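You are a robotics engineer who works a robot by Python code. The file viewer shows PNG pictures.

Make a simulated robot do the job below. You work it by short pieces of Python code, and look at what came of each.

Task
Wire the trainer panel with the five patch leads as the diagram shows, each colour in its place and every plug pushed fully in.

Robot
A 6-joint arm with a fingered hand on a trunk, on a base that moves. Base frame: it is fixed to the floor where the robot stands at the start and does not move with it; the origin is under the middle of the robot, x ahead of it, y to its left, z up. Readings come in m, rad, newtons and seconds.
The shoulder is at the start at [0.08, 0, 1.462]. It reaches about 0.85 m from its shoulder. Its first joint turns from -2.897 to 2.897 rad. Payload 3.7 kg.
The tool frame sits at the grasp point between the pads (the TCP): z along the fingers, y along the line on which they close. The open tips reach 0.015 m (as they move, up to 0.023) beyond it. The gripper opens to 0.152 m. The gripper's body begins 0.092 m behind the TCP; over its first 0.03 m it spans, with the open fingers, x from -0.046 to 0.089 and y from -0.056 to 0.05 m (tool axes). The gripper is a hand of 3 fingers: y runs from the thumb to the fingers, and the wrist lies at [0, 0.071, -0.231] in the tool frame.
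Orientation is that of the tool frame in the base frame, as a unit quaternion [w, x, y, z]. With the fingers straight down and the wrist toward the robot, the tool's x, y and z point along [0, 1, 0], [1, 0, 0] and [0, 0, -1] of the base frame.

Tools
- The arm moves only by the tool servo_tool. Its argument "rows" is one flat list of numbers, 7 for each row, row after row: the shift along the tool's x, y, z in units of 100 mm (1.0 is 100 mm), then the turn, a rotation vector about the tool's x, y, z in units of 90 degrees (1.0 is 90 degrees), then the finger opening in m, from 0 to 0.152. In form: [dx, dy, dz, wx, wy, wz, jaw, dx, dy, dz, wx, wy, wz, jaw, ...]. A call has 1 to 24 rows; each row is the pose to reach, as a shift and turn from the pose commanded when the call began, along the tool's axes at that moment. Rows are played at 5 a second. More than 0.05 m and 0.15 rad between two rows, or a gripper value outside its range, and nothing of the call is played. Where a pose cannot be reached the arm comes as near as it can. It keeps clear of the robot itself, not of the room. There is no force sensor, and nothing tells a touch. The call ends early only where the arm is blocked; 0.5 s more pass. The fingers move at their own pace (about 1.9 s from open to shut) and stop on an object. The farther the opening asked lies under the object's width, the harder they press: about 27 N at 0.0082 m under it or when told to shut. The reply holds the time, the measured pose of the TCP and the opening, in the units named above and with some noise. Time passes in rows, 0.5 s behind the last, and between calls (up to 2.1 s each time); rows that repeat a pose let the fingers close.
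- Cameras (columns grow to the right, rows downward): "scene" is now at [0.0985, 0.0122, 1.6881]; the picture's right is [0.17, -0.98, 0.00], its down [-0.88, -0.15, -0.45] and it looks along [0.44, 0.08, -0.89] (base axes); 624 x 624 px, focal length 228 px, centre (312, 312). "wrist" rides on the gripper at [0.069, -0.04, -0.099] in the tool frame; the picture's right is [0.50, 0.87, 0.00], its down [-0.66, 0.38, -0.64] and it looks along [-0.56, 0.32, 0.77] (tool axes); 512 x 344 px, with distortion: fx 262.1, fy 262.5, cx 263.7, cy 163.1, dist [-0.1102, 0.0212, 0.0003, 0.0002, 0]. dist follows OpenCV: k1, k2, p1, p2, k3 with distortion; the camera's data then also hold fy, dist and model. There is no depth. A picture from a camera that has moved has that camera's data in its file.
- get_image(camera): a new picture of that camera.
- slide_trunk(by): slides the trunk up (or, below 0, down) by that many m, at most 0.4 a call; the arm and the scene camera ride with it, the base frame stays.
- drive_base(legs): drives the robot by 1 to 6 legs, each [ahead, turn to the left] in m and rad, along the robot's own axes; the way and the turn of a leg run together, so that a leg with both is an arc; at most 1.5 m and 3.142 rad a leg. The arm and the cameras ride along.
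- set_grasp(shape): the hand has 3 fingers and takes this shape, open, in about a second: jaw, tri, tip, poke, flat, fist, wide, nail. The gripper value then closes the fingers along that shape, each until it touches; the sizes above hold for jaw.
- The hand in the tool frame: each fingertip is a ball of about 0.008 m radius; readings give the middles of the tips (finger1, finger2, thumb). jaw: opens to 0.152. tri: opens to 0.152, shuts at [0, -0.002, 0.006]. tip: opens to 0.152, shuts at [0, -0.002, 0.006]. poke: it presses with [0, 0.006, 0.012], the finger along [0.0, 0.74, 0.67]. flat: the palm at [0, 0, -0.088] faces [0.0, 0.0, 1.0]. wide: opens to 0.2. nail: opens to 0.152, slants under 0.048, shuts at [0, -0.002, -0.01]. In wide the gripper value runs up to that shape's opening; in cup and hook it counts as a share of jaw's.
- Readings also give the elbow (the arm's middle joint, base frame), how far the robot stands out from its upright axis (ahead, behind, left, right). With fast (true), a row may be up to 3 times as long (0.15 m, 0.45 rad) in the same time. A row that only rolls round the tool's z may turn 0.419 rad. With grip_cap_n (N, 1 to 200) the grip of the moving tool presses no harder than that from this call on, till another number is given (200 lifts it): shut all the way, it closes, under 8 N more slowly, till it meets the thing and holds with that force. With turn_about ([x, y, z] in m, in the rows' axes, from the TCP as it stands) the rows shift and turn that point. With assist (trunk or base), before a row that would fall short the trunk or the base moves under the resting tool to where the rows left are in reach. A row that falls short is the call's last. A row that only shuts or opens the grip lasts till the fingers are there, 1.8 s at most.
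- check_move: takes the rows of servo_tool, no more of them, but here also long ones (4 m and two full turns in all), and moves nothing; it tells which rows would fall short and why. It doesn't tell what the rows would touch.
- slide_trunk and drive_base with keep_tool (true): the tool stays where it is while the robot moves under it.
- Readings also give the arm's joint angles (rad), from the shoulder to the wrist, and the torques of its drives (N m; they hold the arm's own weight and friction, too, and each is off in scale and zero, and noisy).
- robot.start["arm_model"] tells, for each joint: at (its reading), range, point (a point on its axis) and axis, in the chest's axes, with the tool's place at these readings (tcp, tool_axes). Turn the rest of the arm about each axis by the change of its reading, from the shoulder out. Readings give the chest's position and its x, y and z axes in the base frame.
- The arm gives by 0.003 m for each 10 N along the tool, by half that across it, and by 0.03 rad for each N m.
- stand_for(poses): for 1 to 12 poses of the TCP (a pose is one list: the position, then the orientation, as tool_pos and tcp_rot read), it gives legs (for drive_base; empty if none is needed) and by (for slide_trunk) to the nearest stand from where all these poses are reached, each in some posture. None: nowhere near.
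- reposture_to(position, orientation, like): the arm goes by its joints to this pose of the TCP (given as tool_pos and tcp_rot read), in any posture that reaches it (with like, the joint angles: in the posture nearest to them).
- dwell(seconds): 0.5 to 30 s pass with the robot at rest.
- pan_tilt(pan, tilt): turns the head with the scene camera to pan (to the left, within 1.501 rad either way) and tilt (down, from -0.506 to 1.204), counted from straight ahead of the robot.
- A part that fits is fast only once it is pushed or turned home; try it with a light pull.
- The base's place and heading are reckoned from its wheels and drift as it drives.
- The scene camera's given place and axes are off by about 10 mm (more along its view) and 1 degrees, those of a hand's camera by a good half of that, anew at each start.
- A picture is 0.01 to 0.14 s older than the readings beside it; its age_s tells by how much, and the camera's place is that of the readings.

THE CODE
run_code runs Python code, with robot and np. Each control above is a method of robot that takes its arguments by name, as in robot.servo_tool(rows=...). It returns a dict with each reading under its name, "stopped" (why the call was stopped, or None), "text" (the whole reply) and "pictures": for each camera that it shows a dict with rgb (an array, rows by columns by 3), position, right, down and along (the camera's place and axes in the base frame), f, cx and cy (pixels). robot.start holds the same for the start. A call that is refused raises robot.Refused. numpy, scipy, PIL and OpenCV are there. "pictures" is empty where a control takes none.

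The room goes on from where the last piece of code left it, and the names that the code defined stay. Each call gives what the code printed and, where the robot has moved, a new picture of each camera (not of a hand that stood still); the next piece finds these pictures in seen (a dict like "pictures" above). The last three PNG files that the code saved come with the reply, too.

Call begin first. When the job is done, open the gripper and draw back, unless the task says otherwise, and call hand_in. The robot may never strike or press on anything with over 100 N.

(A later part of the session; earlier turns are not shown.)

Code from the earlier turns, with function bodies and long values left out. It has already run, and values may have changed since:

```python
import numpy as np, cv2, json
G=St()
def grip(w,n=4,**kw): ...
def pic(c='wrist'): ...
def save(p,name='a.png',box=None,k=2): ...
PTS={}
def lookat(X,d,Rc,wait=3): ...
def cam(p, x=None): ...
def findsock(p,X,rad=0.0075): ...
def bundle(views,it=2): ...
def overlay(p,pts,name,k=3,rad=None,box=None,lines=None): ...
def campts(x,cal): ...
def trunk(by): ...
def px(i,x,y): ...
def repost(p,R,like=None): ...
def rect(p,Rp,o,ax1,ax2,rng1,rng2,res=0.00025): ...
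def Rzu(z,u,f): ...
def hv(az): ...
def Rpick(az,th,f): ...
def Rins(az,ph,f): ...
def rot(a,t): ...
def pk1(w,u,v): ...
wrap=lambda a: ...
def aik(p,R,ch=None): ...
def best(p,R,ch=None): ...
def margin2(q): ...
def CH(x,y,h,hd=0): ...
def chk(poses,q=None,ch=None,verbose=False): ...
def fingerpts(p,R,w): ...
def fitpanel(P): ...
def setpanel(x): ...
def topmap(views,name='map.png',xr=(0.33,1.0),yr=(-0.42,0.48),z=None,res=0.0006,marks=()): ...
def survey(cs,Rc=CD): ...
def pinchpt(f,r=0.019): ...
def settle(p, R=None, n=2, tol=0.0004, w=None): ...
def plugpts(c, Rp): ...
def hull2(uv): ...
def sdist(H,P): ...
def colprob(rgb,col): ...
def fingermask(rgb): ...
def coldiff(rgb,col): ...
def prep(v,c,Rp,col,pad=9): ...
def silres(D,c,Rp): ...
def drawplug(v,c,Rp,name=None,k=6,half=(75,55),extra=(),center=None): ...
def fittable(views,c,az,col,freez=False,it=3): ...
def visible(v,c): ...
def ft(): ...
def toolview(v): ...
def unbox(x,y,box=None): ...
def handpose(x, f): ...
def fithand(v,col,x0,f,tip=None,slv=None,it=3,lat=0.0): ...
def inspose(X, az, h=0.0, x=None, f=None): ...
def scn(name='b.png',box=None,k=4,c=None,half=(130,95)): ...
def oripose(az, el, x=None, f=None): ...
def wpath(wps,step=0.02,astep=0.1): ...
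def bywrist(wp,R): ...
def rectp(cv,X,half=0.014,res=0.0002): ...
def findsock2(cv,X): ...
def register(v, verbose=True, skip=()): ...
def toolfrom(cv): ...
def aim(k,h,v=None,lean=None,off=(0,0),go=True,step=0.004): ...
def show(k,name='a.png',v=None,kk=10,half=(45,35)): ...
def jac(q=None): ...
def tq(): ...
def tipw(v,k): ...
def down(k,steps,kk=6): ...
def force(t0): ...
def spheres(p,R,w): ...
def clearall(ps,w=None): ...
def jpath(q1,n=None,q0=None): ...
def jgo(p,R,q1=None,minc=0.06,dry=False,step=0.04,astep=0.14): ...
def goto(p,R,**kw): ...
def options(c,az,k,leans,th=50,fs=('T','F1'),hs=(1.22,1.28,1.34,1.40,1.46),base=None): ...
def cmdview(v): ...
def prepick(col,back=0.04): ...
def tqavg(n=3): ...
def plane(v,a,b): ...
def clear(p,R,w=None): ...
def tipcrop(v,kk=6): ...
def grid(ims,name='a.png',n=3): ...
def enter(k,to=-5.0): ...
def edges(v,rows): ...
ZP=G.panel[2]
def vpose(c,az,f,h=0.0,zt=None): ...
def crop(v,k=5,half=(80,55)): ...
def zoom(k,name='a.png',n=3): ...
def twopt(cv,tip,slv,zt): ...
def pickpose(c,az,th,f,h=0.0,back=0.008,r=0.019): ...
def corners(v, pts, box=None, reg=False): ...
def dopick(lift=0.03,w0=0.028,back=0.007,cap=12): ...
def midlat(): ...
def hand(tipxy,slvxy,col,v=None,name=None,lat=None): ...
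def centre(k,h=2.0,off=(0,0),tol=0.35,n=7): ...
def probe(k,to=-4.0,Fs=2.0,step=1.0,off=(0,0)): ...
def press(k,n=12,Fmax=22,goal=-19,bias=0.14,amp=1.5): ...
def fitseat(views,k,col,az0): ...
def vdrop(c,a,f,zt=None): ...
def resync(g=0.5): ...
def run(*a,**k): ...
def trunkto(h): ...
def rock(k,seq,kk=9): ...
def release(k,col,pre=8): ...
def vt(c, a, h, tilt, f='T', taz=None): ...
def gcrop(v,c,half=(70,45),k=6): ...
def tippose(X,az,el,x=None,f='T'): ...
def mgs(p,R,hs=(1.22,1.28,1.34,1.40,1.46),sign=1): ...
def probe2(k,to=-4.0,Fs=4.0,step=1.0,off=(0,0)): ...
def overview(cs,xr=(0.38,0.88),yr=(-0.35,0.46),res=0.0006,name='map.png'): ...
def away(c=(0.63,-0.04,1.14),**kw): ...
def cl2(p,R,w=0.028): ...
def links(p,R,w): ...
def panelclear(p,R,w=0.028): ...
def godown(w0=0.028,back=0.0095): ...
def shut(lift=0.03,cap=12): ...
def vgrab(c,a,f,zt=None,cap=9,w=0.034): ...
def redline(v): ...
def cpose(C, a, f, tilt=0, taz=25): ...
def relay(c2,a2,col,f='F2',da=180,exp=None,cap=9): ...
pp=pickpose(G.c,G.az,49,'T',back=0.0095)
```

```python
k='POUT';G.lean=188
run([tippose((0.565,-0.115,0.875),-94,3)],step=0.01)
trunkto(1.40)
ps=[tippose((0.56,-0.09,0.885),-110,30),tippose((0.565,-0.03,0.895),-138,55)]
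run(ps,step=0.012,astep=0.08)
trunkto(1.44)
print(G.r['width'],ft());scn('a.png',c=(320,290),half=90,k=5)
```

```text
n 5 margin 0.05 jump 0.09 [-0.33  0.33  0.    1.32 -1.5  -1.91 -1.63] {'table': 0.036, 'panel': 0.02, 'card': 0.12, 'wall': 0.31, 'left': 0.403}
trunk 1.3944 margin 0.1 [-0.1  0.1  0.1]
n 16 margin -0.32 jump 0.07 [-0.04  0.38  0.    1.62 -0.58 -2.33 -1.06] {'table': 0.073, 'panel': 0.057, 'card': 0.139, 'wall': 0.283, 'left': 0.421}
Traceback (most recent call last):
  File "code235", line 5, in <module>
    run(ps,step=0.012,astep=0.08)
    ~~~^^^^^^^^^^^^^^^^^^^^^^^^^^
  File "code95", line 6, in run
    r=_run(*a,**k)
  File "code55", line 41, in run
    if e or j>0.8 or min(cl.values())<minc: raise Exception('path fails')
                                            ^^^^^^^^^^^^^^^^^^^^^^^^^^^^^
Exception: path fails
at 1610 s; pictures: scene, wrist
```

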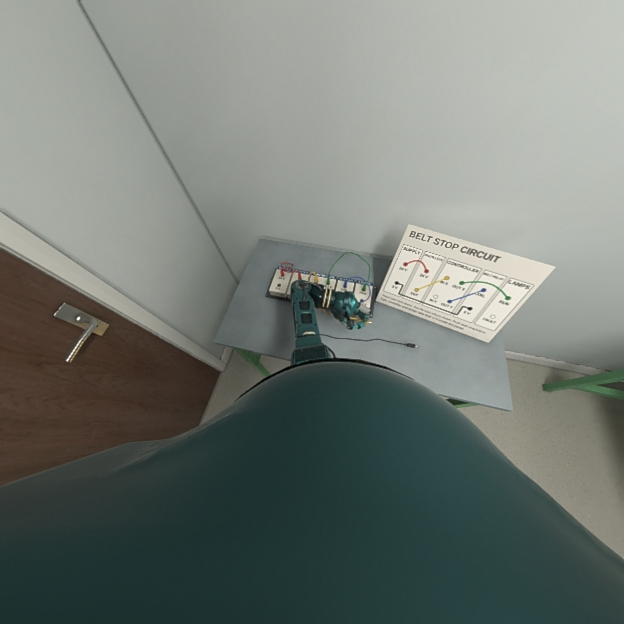

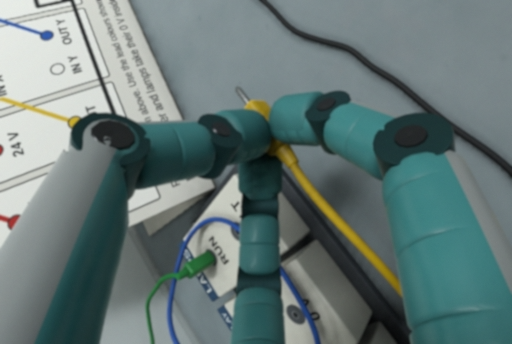

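```python
for X in [(0.58,-0.09,0.885),(0.60,-0.03,0.895),(0.62,0.05,0.895)]:
    print(X)
    for el in (15,30,45,60,75,90):
        print(' ',el,[(az,[None if m is None else m[0] for m in mgs(*tippose(X,az,el),hs=(1.40,1.455))]) for az in (-80,-95,-110,-130,-150,-172)])
```

```text
(0.58, -0.09, 0.885)
  15 [(-80, [0.33, 0.4]), (-95, [0.13, 0.22]), (-110, [-0.0, None]), (-130, [None, None]), (-150, [None, None]), (-172, [None, None])]
  30 [(-80, [0.34, 0.45]), (-95, [0.16, 0.27]), (-110, [0.01, 0.13]), (-130, [-0.14, 0.08]), (-150, [-0.12, None]), (-172, [None, None])]
  45 [(-80, [0.31, 0.46]), (-95, [0.16, 0.31]), (-110, [0.02, 0.17]), (-130, [-0.14, 0.01]), (-150, [-0.27, -0.09]), (-172, [-0.36, -0.14])]
  60 [(-80, [0.26, 0.44]), (-95, [0.16, 0.33]), (-110, [0.05, 0.22]), (-130, [-0.1, 0.07]), (-150, [-0.23, -0.05]), (-172, [-0.34, -0.15])]
  75 [(-80, [0.23, 0.42]), (-95, [0.17, 0.36]), (-110, [0.09, 0.29]), (-130, [-0.01, 0.18]), (-150, [-0.11, 0.09]), (-172, [-0.19, 0.0])]
  90 [(-80, [0.24, 0.45]), (-95, [0.2, 0.4]), (-110, [0.16, 0.36]), (-130, [0.13, 0.33]), (-150, [0.1, 0.3]), (-172, [0.07, 0.28])]
(0.6, -0.03, 0.895)
  15 [(-80, [0.22, 0.29]), (-95, [0.05, 0.18]), (-110, [0.03, None]), (-130, [None, None]), (-150, [None, None]), (-172, [None, None])]
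  30 [(-80, [0.23, 0.34]), (-95, [0.07, 0.18]), (-110, [-0.06, 0.08]), (-130, [-0.16, None]), (-150, [None, None]), (-172, [None, None])]
  45 [(-80, [0.22, 0.36]), (-95, [0.08, 0.22]), (-110, [-0.06, 0.09]), (-130, [-0.21, -0.04]), (-150, [-0.32, -0.11]), (-172, [-0.38, -0.12])]
  60 [(-80, [0.19, 0.36]), (-95, [0.08, 0.25]), (-110, [-0.03, 0.14]), (-130, [-0.17, 0.0]), (-150, [-0.29, -0.11]), (-172, [-0.38, -0.19])]
  75 [(-80, [0.18, 0.37]), (-95, [0.11, 0.3]), (-110, [0.03, 0.22]), (-130, [-0.07, 0.12]), (-150, [-0.17, 0.03]), (-172, [-0.24, -0.04])]
  90 [(-80, [0.21, 0.41]), (-95, [0.16, 0.36]), (-110, [0.13, 0.32]), (-130, [0.09, 0.29]), (-150, [0.06, 0.26]), (-172, [0.03, 0.23])]
(0.62, 0.05, 0.895)
  15 [(-80, [0.14, 0.27]), (-95, [None, None]), (-110, [None, None]), (-130, [None, None]), (-150, [None, None]), (-172, [None, None])]
  30 [(-80, [0.15, 0.27]), (-95, [0.02, 0.17]), (-110, [-0.05, None]), (-130, [None, None]), (-150, [None, None]), (-172, [None, None])]
  45 [(-80, [0.15, 0.3]), (-95, [0.02, 0.17]), (-110, [-0.09, 0.07]), (-130, [-0.2, 0.01]), (-150, [-0.26, 0.11]), (-172, [-0.27, None])]
  60 [(-80, [0.15, 0.32]), (-95, [0.04, 0.21]), (-110, [-0.06, 0.11]), (-130, [-0.19, -0.02]), (-150, [-0.29, -0.1]), (-172, [-0.35, -0.15])]
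  75 [(-80, [0.17, 0.36]), (-95, [0.09, 0.28]), (-110, [0.01, 0.2]), (-130, [-0.09, 0.1]), (-150, [-0.17, 0.02]), (-172, [-0.23, -0.03])]
  90 [(-80, [0.22, 0.42]), (-95, [0.17, 0.37]), (-110, [0.13, 0.33]), (-130, [0.09, 0.29]), (-150, [0.06, 0.26]), (-172, [0.03, 0.23])]
at 1610 s; pictures: none, as the robot has not moved
```

```python
run([tippose((0.57,-0.10,0.88),-91,22)],step=0.012,astep=0.08)
trunkto(1.45)
run([tippose((0.58,-0.05,0.89),-95,60),tippose((0.59,0.0,0.89),-112,86),tippose((0.60,0.05,0.89),-140,90),tippose((0.61,0.10,0.89),-172,90)],step=0.012,astep=0.08)
print(G.r['width'],ft());scn('a.png',c=(320,290),half=90,k=5)
```

```text
n 5 margin 0.16 jump 0.11 [-0.24  0.27  0.    1.46 -1.17 -1.8  -1.62] {'table': 0.073, 'panel': 0.057, 'card': 0.138, 'wall': 0.315, 'left': 0.421}
trunk 1.4524 margin 0.21 [-0.2 -0.2  0.6]
n 30 margin 0.23 jump 0.13 [-0.31  0.09  0.    1.73 -0.08 -1.78  0.15] {'table': 0.09, 'panel': 0.067, 'card': 0.15, 'wall': 0.303, 'left': 0.415}
0.0136 [[12.3, 7.0, 4.9], [-10.9, 7.7, 5.7], [0.2, -3.9, 0.4]]
Traceback (most recent call last):
  File "code237", line 4, in <module>
    print(G.r['width'],ft());scn('a.png',c=(320,290),half=90,k=5)
                             ~~~^^^^^^^^^^^^^^^^^^^^^^^^^^^^^^^^^
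  File "code38", line 10, in scn
    u,v=proj(x,np.array([0.65,0.1,0.85]) if c is None else c)[0].astype(int);box=(max(0,u-half[0]),max(0,v-half[1]),u+half[0],v+half[1])
        ~~~~^^^^^^^^^^^^^^^^^^^^^^^^^^^^^^^^^^^^^^^^^^^^^^^^^
  File "code2", line 13, in proj
    X=np.atleast_2d(X)-np.array(p['position'])
      ~~~~~~~~~~~~~~~~^~~~~~~~~~~~~~~~~~~~~~~~
ValueError: operands could not be broadcast together with shapes (1,2) (3,)
at 1620 s; pictures: scene, wrist
```

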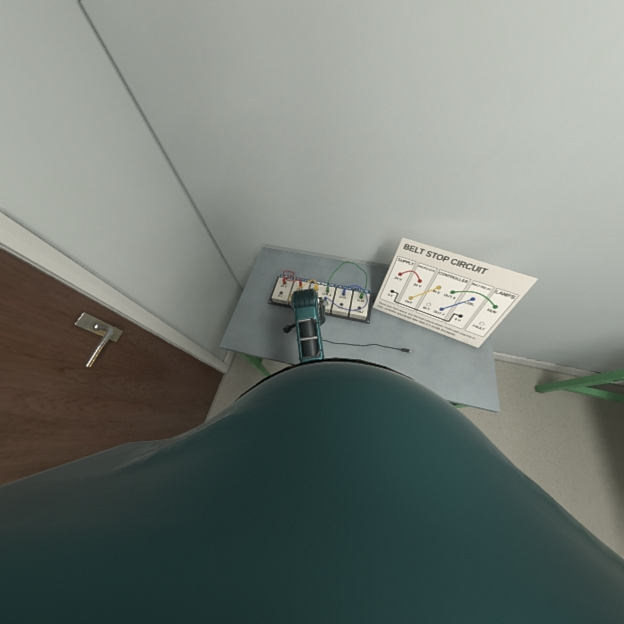

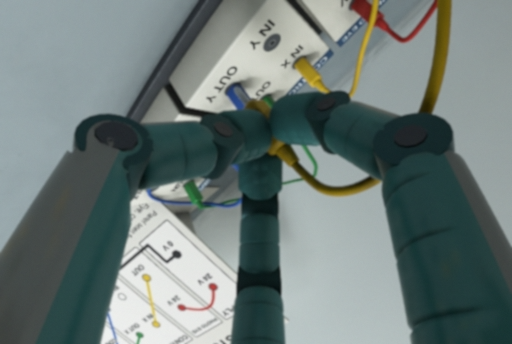

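```python
run([tippose((0.655,0.16,0.885),-172,90),inspose(PTS[k],G.lean,0.024)],step=0.012,astep=0.08)
aim(k,0.016);aim(k,0.011);G.v=pic();save(crop(G.v,k=8,half=(70,55)),'b.png',k=1);scn('a.png',c=np.array([0.68,0.18,0.86]),half=(70,60),k=7)
```

```text
n 11 margin 0.24 jump 0.06 [-0.45  0.38  0.    1.22 -0.08 -1.58  0.3 ] {'table': 0.08, 'panel': 0.036, 'card': 0.254, 'wall': 0.251, 'left': 0.331}
reg [('POUT', 72, 7.8)] [ 1.21  0.33  0.33 -0.03 -0.93  0.36] res 0.1
tip now [ 0.34 -1.75 25.83] axis [-0.001  0.    -1.   ]
reg [('POUT', 72, 7.8)] [ 0.12  0.6  -0.05  0.27  0.02  0.29] res 0.0
tip now [-1.31 -0.22 15.72] axis [-0.002  0.    -1.   ]
at 1625 s; pictures: scene, wrist, b.png, a.png
```

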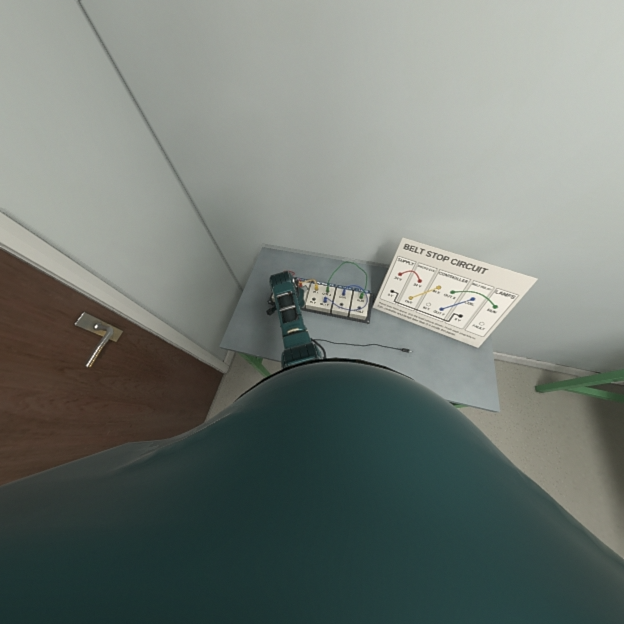

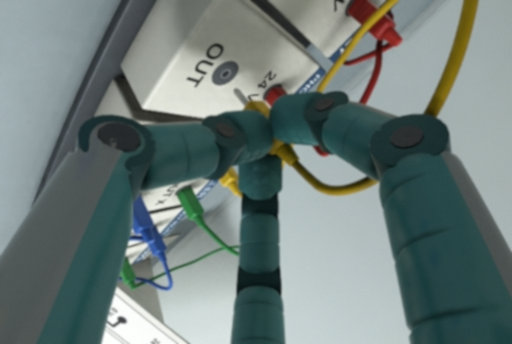

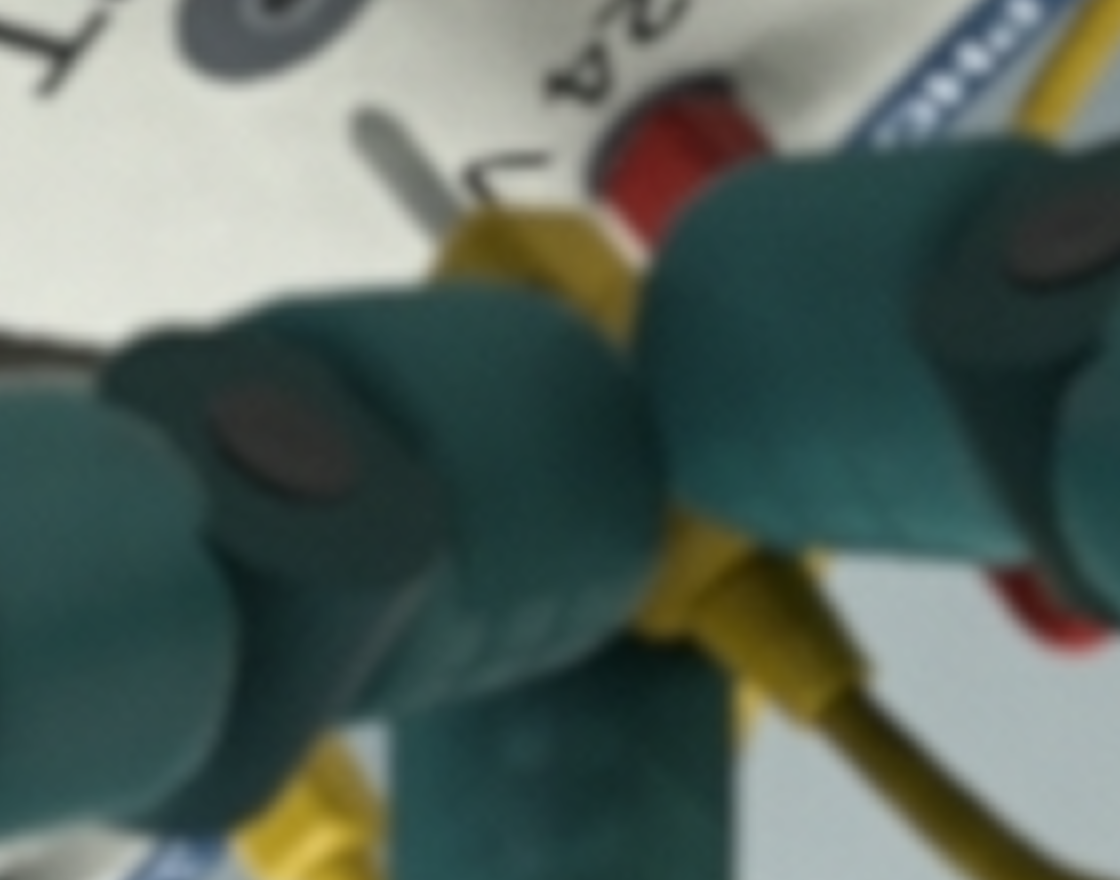

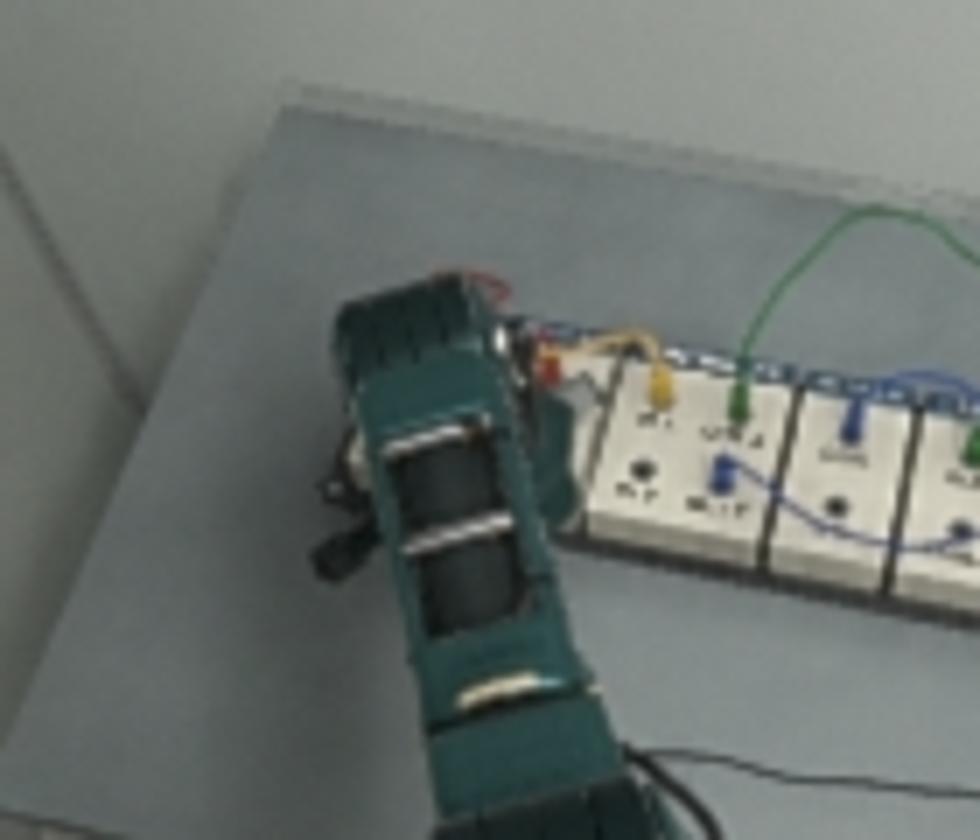

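```python
hand((368,122),(838,700),'k')
def plugclear(p,R,w,keys):
    P,r=links(p,R,w);o={}
    for kk in keys:
        c=PTS[kk];dz=np.maximum(0,P[:,2]-(ZP+0.036));d=np.hypot(np.maximum(0,np.linalg.norm(P[:,:2]-c[:2],axis=1)-0.007),dz)-r;o[kk]=round(float(d.min()),4)
    return o
pp=inspose(PTS[k],G.lean,-0.016)
print(plugclear(*pp,0.014,['P24','INX','S24']),plugclear(*pp,0.026,['P24','INX','S24']),panelclear(*pp,0.014))
aim(k,0.007);aim(k,0.004);centre(k,n=4);G.t0=tqavg(2);probe2(k);zoom(k,'b.png',2)
```

```text
in hand [-0.2 -2.  16.3 44.8 -2.3 -0. ] [235.5625  89.8125] [294.3125 162.0625] lat 0.21
{'P24': 0.033, 'INX': 0.053, 'S24': 0.0618} {'P24': 0.0318, 'INX': 0.0489, 'S24': 0.057} -0.0073
reg [('POUT', 72, 7.8)] [ 0.41  0.76  0.03  0.26 -0.2   0.41] res 0.0
tip now [ 1.01 -1.37  9.2 ] axis [-0.034 -0.037 -0.999]
reg [('POUT', 72, 7.9)] [-0.32  0.07 -0.15  0.11  0.32 -0.03] res 0.0
tip now [-0.78  0.07  9.03] axis [ 0.002  0.003 -1.   ]
c [ 1.5 -0.8  2.4] c [-0.9  0.6  3.1] c [ 0.4 -0.3  1.7] c [0.4 0.5 1.5] 
[-0.7 -0.3  2.6] [-0.4 -0.   0.5]
[-0.3  0.4  0.7] [-0.2  0.  -0.1]
[ 0.5 -0.3 -0.4] [ 0.4 -0.2 -0.8]
[-0.8 -0.1 -1. ] [ 0.3 -0.4 -0.2]
[ 0.5  0.1 -1.3] [ 1.3  0.1 -1.6]
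[ 0.7  1.  -2.5] [ 1.6 -0.2 -2. ]
[ 0.7  0.3 -3.4] [0.3 0.1 0.8]
[ 0.3  0.3 -4. ] [1.  0.1 0.1]
[-0.8  0.7 -3.8] [-1.4 -0.3  4.3]
camera dir [-0.78  0.34  0.53] plan: up=+x, left=+y, 30px/mm
at 1634 s; pictures: scene, wrist, a.png, b.png
```

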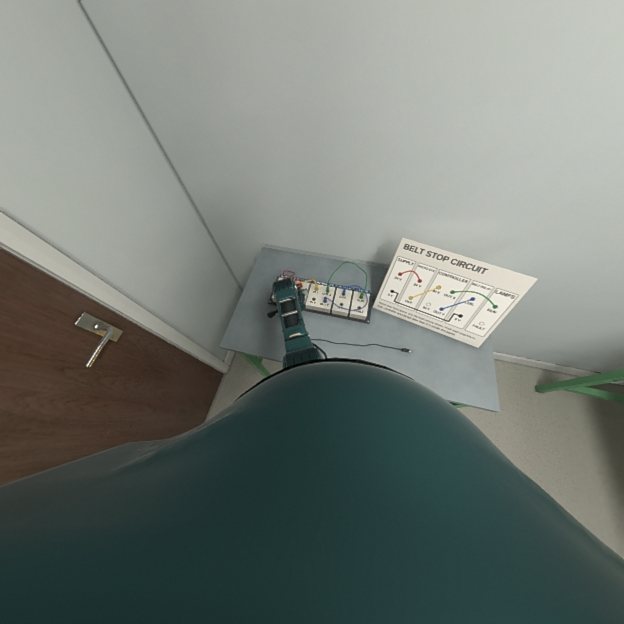

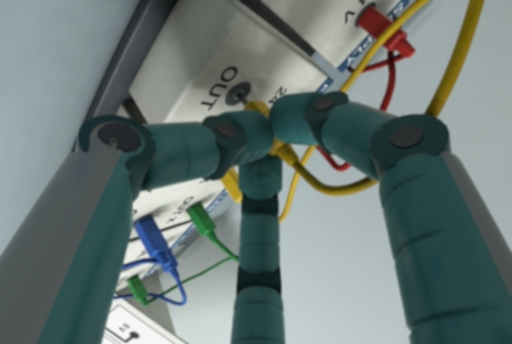

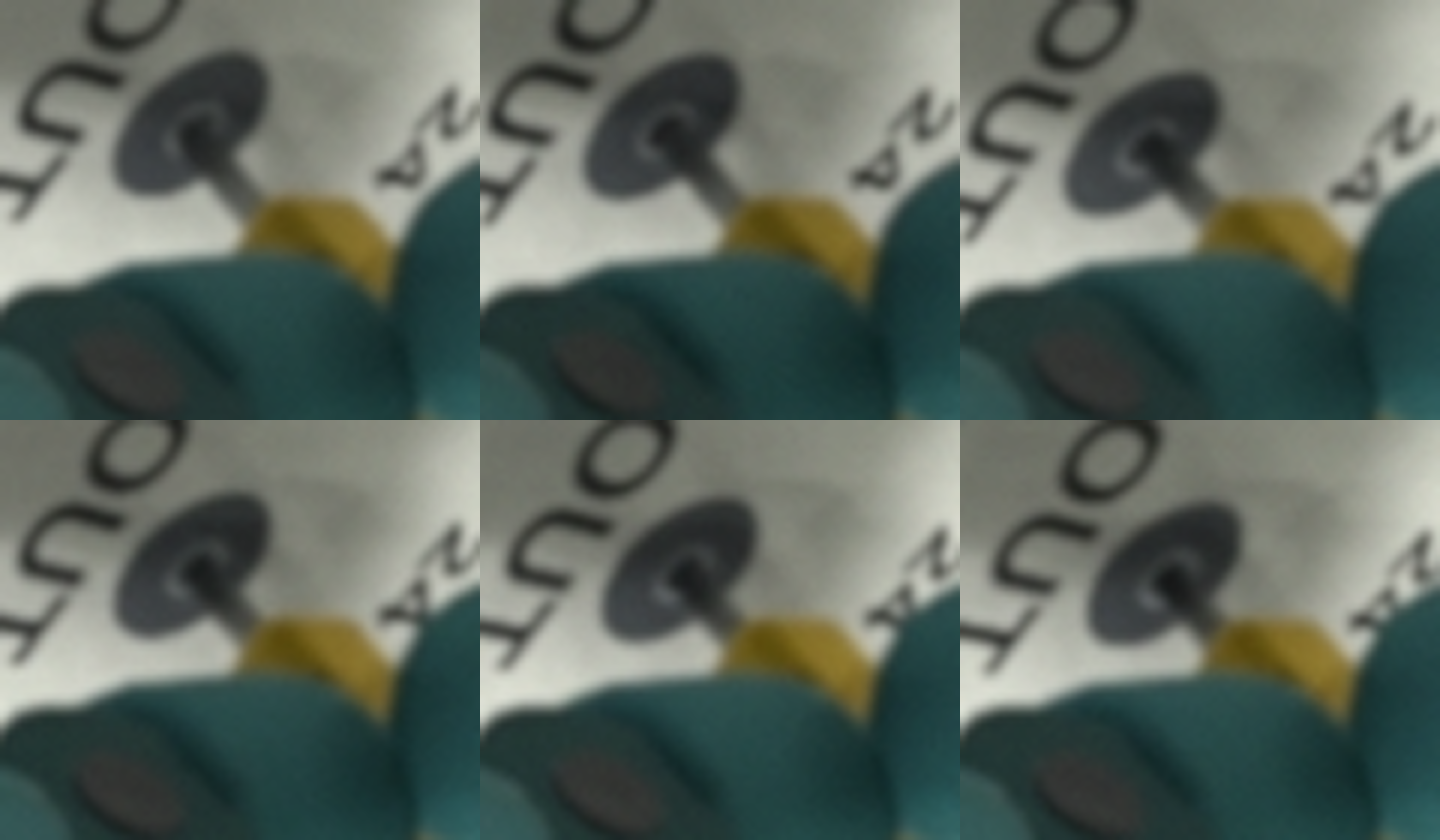

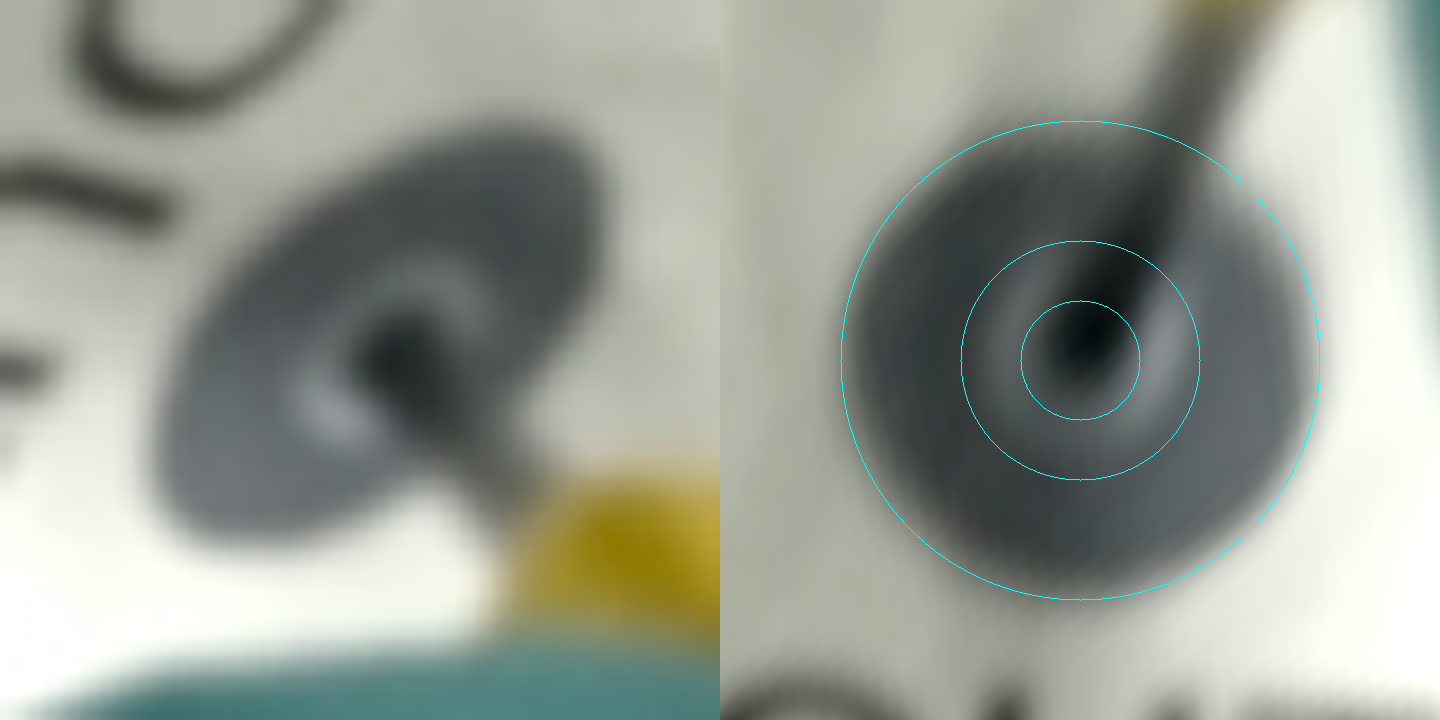

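```python
for x in (G.x,[0.3,-2,17,41,0,0],[0.3,-2,17,43,0,0]):
    pp=inspose(PTS[k],G.lean,-0.016,x=np.array(x,float))
    P,r=links(*pp,0.014);D=P[:,2]-r-ZP;i=np.argsort(D)[:3];print(panelclear(*pp,0.014),i,(P[i]-PTS[k]).round(3).tolist(),r[i],D[i].round(4))
```

```text
-0.0073 [0 1 2] [[-0.019, -0.003, 0.003], [-0.024, -0.004, 0.005], [-0.029, -0.004, 0.007]] [0.0105 0.0109 0.0112] [-0.0073 -0.0056 -0.004 ]
-0.0055 [0 1 2] [[-0.02, -0.003, 0.005], [-0.025, -0.003, 0.007], [-0.03, -0.004, 0.01]] [0.0105 0.0109 0.0112] [-0.0055 -0.0035 -0.0015]
-0.0062 [0 1 2] [[-0.02, -0.003, 0.004], [-0.025, -0.003, 0.006], [-0.03, -0.004, 0.009]] [0.0105 0.0109 0.0112] [-0.0062 -0.0044 -0.0026]
at 1634 s; pictures: none, as the robot has not moved
```

```python
press(k,4,Fmax=14);grip(0.003,2,grip_cap_n=19);press(k,14,Fmax=22,goal=-15.3)
```

```text
0 [-0.8  0.7 -3.8] [-1.4 -0.3  4.3] 0.0116
1 [-0.2  0.3 -5.8] [-1.4  0.2  6.1] 0.0116
2 [-0.5  0.5 -8.4] [-0.9 -0.2  5.2] 0.0116
3 [-0.5  0.5 -8.8] [-0.9 -0.2  7.5] 0.0119
[[11.2, 7.2, 4.5], [-11.8, 7.0, 5.6], [-0.3, -1.5, 1.4]]
0 [ -0.9   0.8 -10. ] [-0.7 -0.2  8. ] 0.0106
1 [ -0.8   1.  -10.5] [-3.2 -0.9 11.8] 0.0106
2 [ -0.    0.8 -11.9] [-5.1 -1.3 15.8] 0.0106
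3 [ -0.4   1.3 -14.9] [-2.9 -2.4 13.5] 0.0107
4 [ -0.5   0.5 -15.9] [-1.2 -1.5 15.4] 0.0107
[[11.4, 6.3, 5.1], [-10.3, 7.1, 4.8], [0.0, 0.0, -0.1]]
at 1640 s; pictures: scene, wrist, a.png
```

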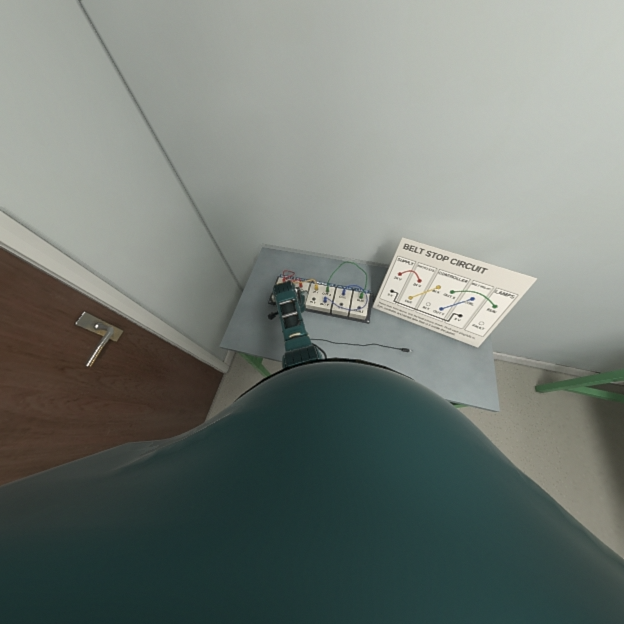

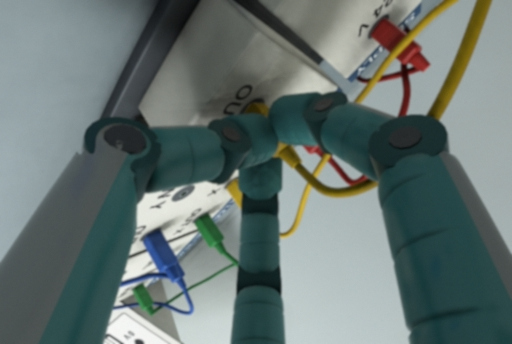

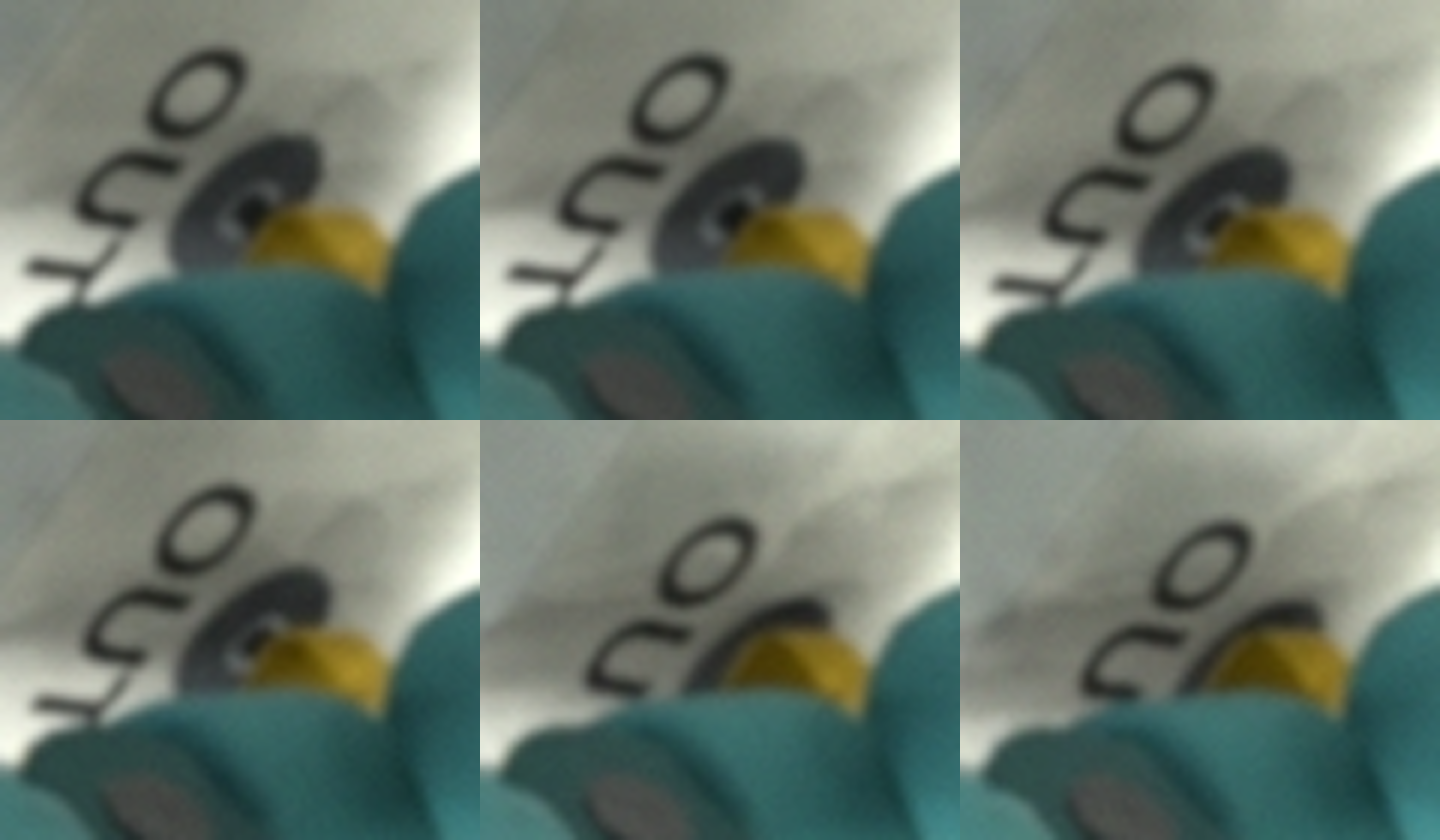

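```python
F=force(G.t0)[2];print(F);e=max(0,(17-F)/3.5);rock(k,[(0,0,-1.5-e*0.5),(1,0,-2.5-e),(0,1,-3-e),(-1,0,-3-e),(0,-1,-3-e),(0,0,-2-e)]);print(ft())
```

```text
17.005227518394715
(0, 0, -1.5) [ -0.2   0.6 -16.1] [-1.7 -1.3 16.2]
(1, 0, -2.5) [  0.1   0.5 -16.4] [-5.  -0.7 20.1]
(0, 1, -3) [ -0.1   0.8 -16.5] [-5.8 -3.1 22.1]
(-1, 0, -3) [ -0.1   0.9 -16.5] [-2.8 -1.5 20.2]
(0, -1, -3) [ -0.2   0.7 -16.7] [-0.9 -0.4 16.5]
(0, 0, -2) [ -0.2   0.7 -16.6] [-3.5 -1.  17.7]
[[11.4, 6.3, 5.1], [-10.3, 7.1, 4.8], [0.4, -0.2, -0.5]]
at 1643 s; pictures: scene, wrist, a.png
```

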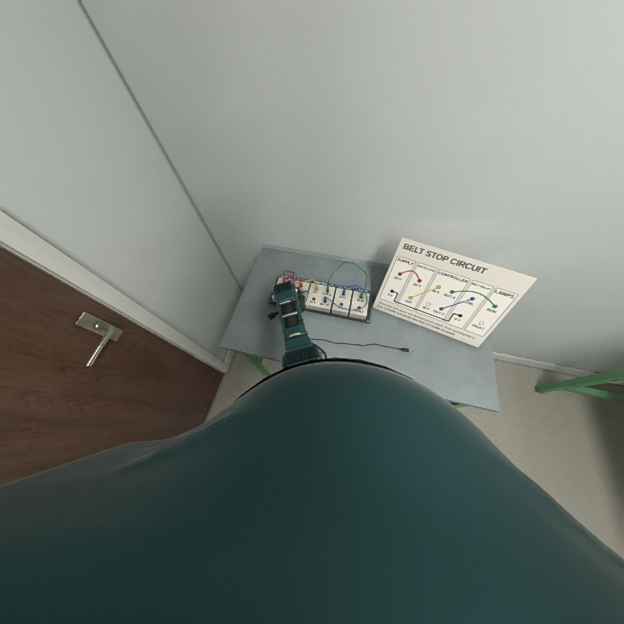

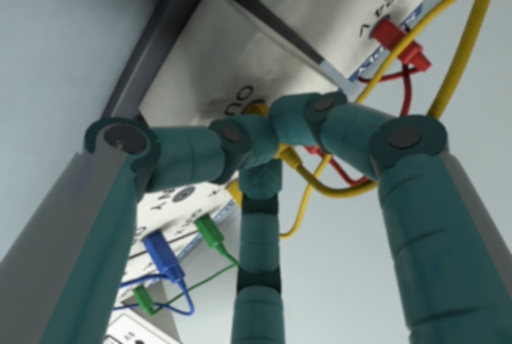

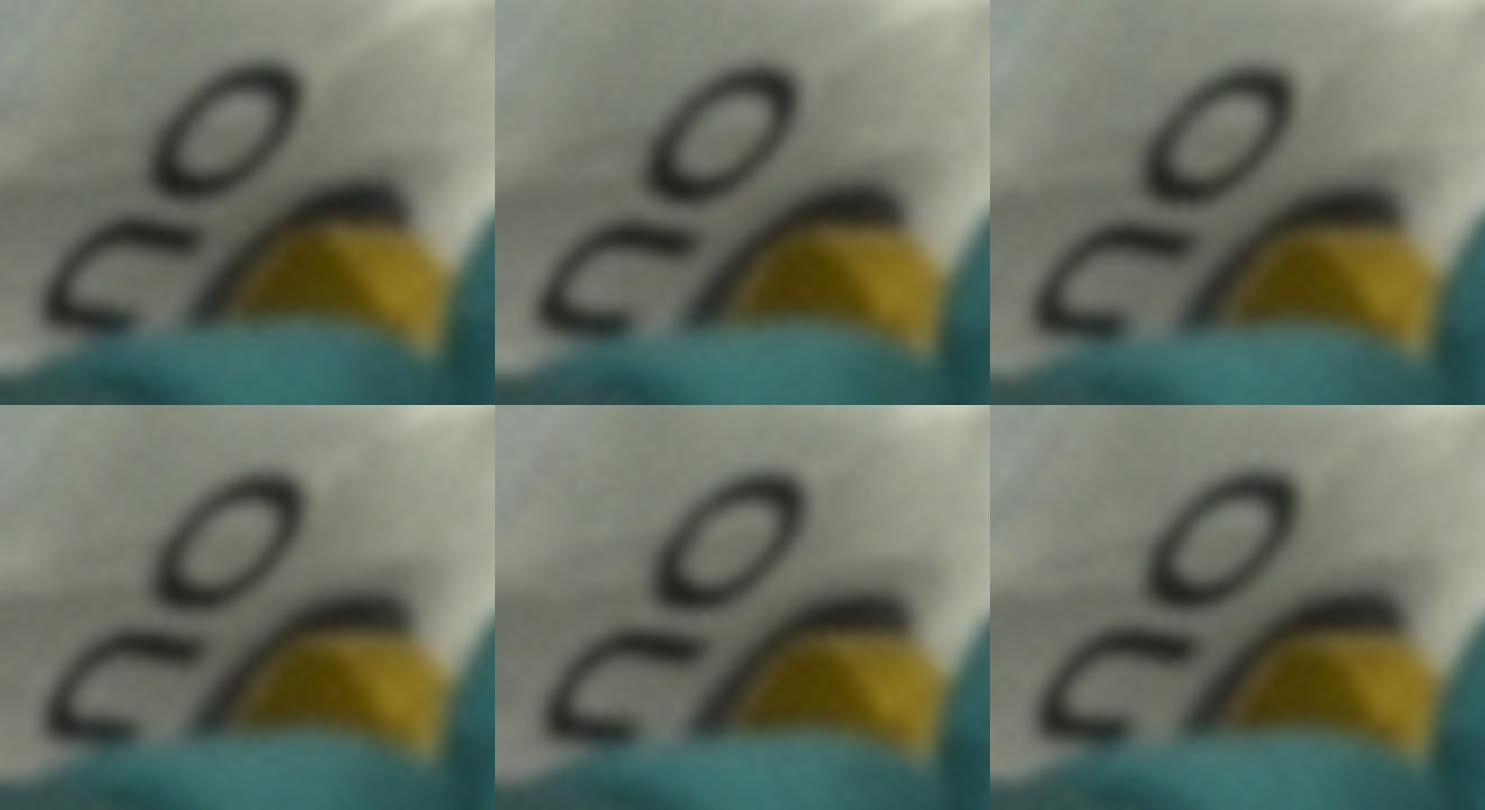

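```python
release(k,'y')
```

```text
unloaded [ -0.8   0.  -15.9] [1.4 0.1 6.5] [[11.4, 6.3, 5.1], [-10.3, 7.1, 4.8], [0.4, -0.2, -0.5]]
cap6 [ -1.1  -0.1 -15.5] [1.5 0.1 6. ] [[11.0, 7.0, 6.2], [-11.9, 7.3, 5.6], [0.7, -5.1, 2.3]]
cap2 [ -1.4  -0.6 -17.3] [-1.6 -0.3  8. ] [[10.9, 7.3, 7.1], [-11.8, 7.0, 7.1], [-0.1, -9.3, 4.8]]
open [ -0.    0.  -13.9] [3.3 0.6 6.9] [[16.7, 10.5, 6.6], [-16.6, 9.8, 5.6], [-0.2, -16.6, 3.6]]
up [-2.6 -0.8 -2.3] [ 1.4  0.3 -0.5] [[18.0, 11.3, 5.7], [-18.0, 11.3, 6.6], [0.4, -28.0, 7.8]]
back [-16.7  -3.8  14.7] [ 0.2 -0.  -0. ] [[21.7, 12.9, 5.6], [-21.8, 13.1, 6.3], [0.6, -26.6, 5.1]]
seat fit: gap mm 1.06 [  0.    0.    1.1 187.9  -0.4   0. ]
at 1651 s; pictures: scene, wrist, b.png, a.png
```

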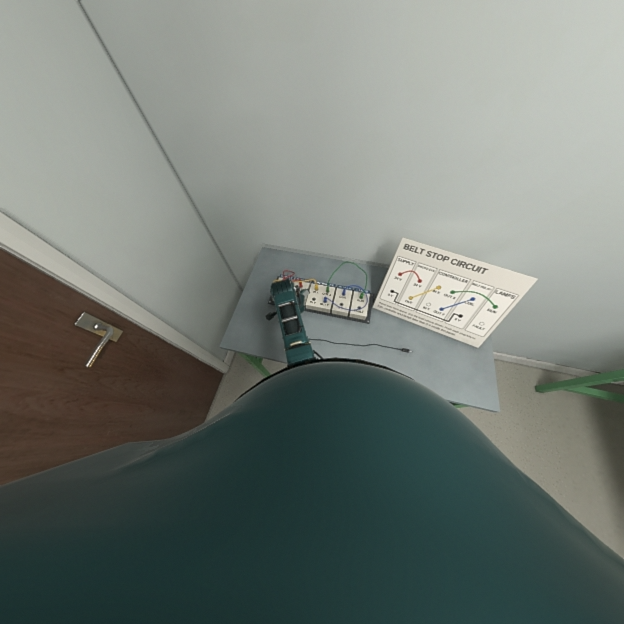

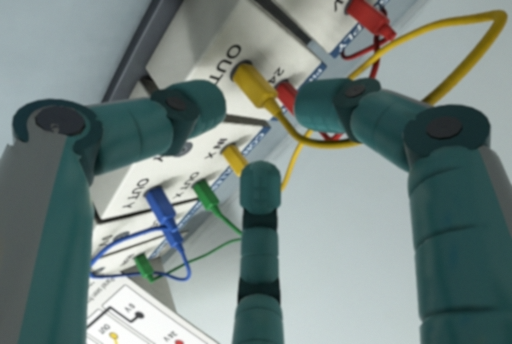

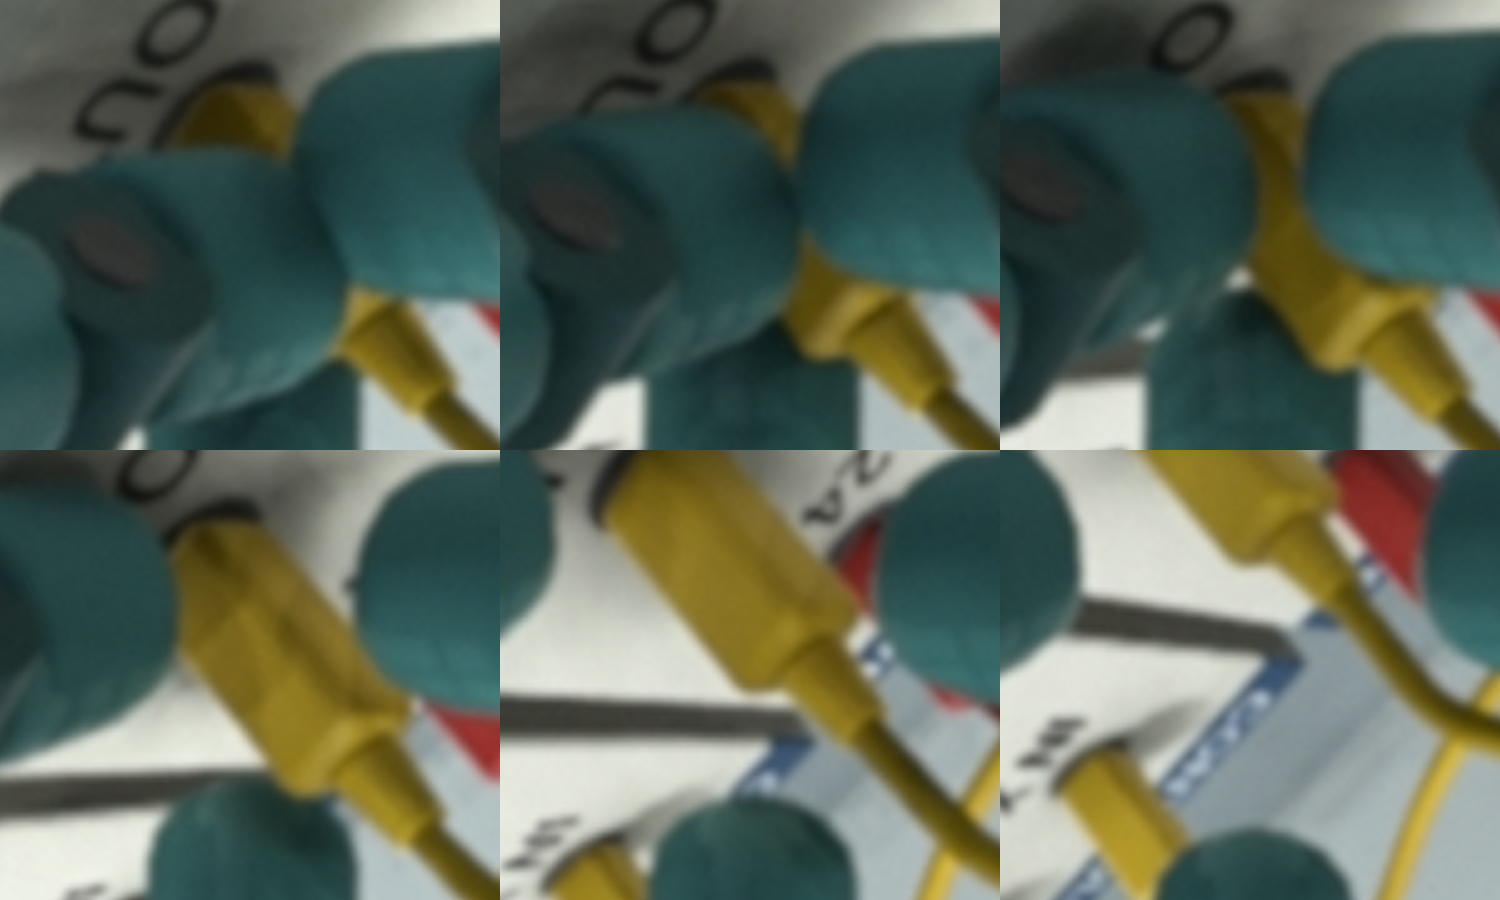

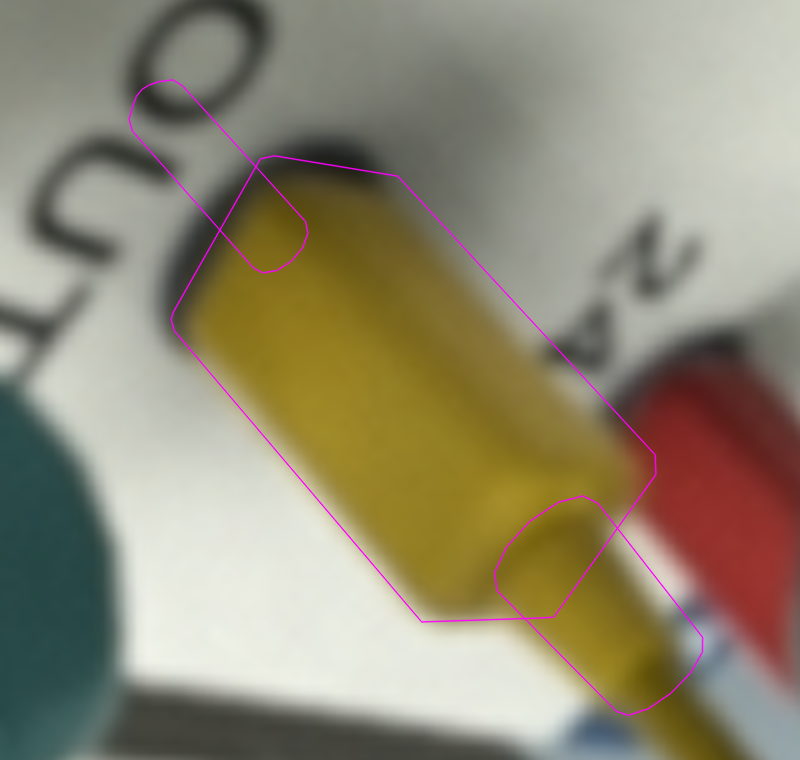

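```python
vs=away(c=(0.66,0.16,1.16),xr=(0.44,0.92),yr=(-0.15,0.45),res=0.0005)
scn('a.png',c=np.array([0.66,0.05,0.84]),half=(110,70),k=6)
```

```text
n 7 margin 0.23 jump 0.07 [-0.5   0.15  0.    1.7  -0.07 -1.78  0.35] {'table': 0.068, 'panel': 0.029, 'card': 0.285, 'wall': 0.269, 'left': 0.333}
jgo n 27 {'table': 0.115, 'panel': 0.088, 'card': 0.285, 'wall': 0.25, 'left': 0.322} box [0.61 0.14 0.95] [0.66 0.17 1.03] [-0.31  0.09  0.    1.88  0.41 -0.86  2.08]
at 1663 s; pictures: scene, wrist, map.png, a.png
```

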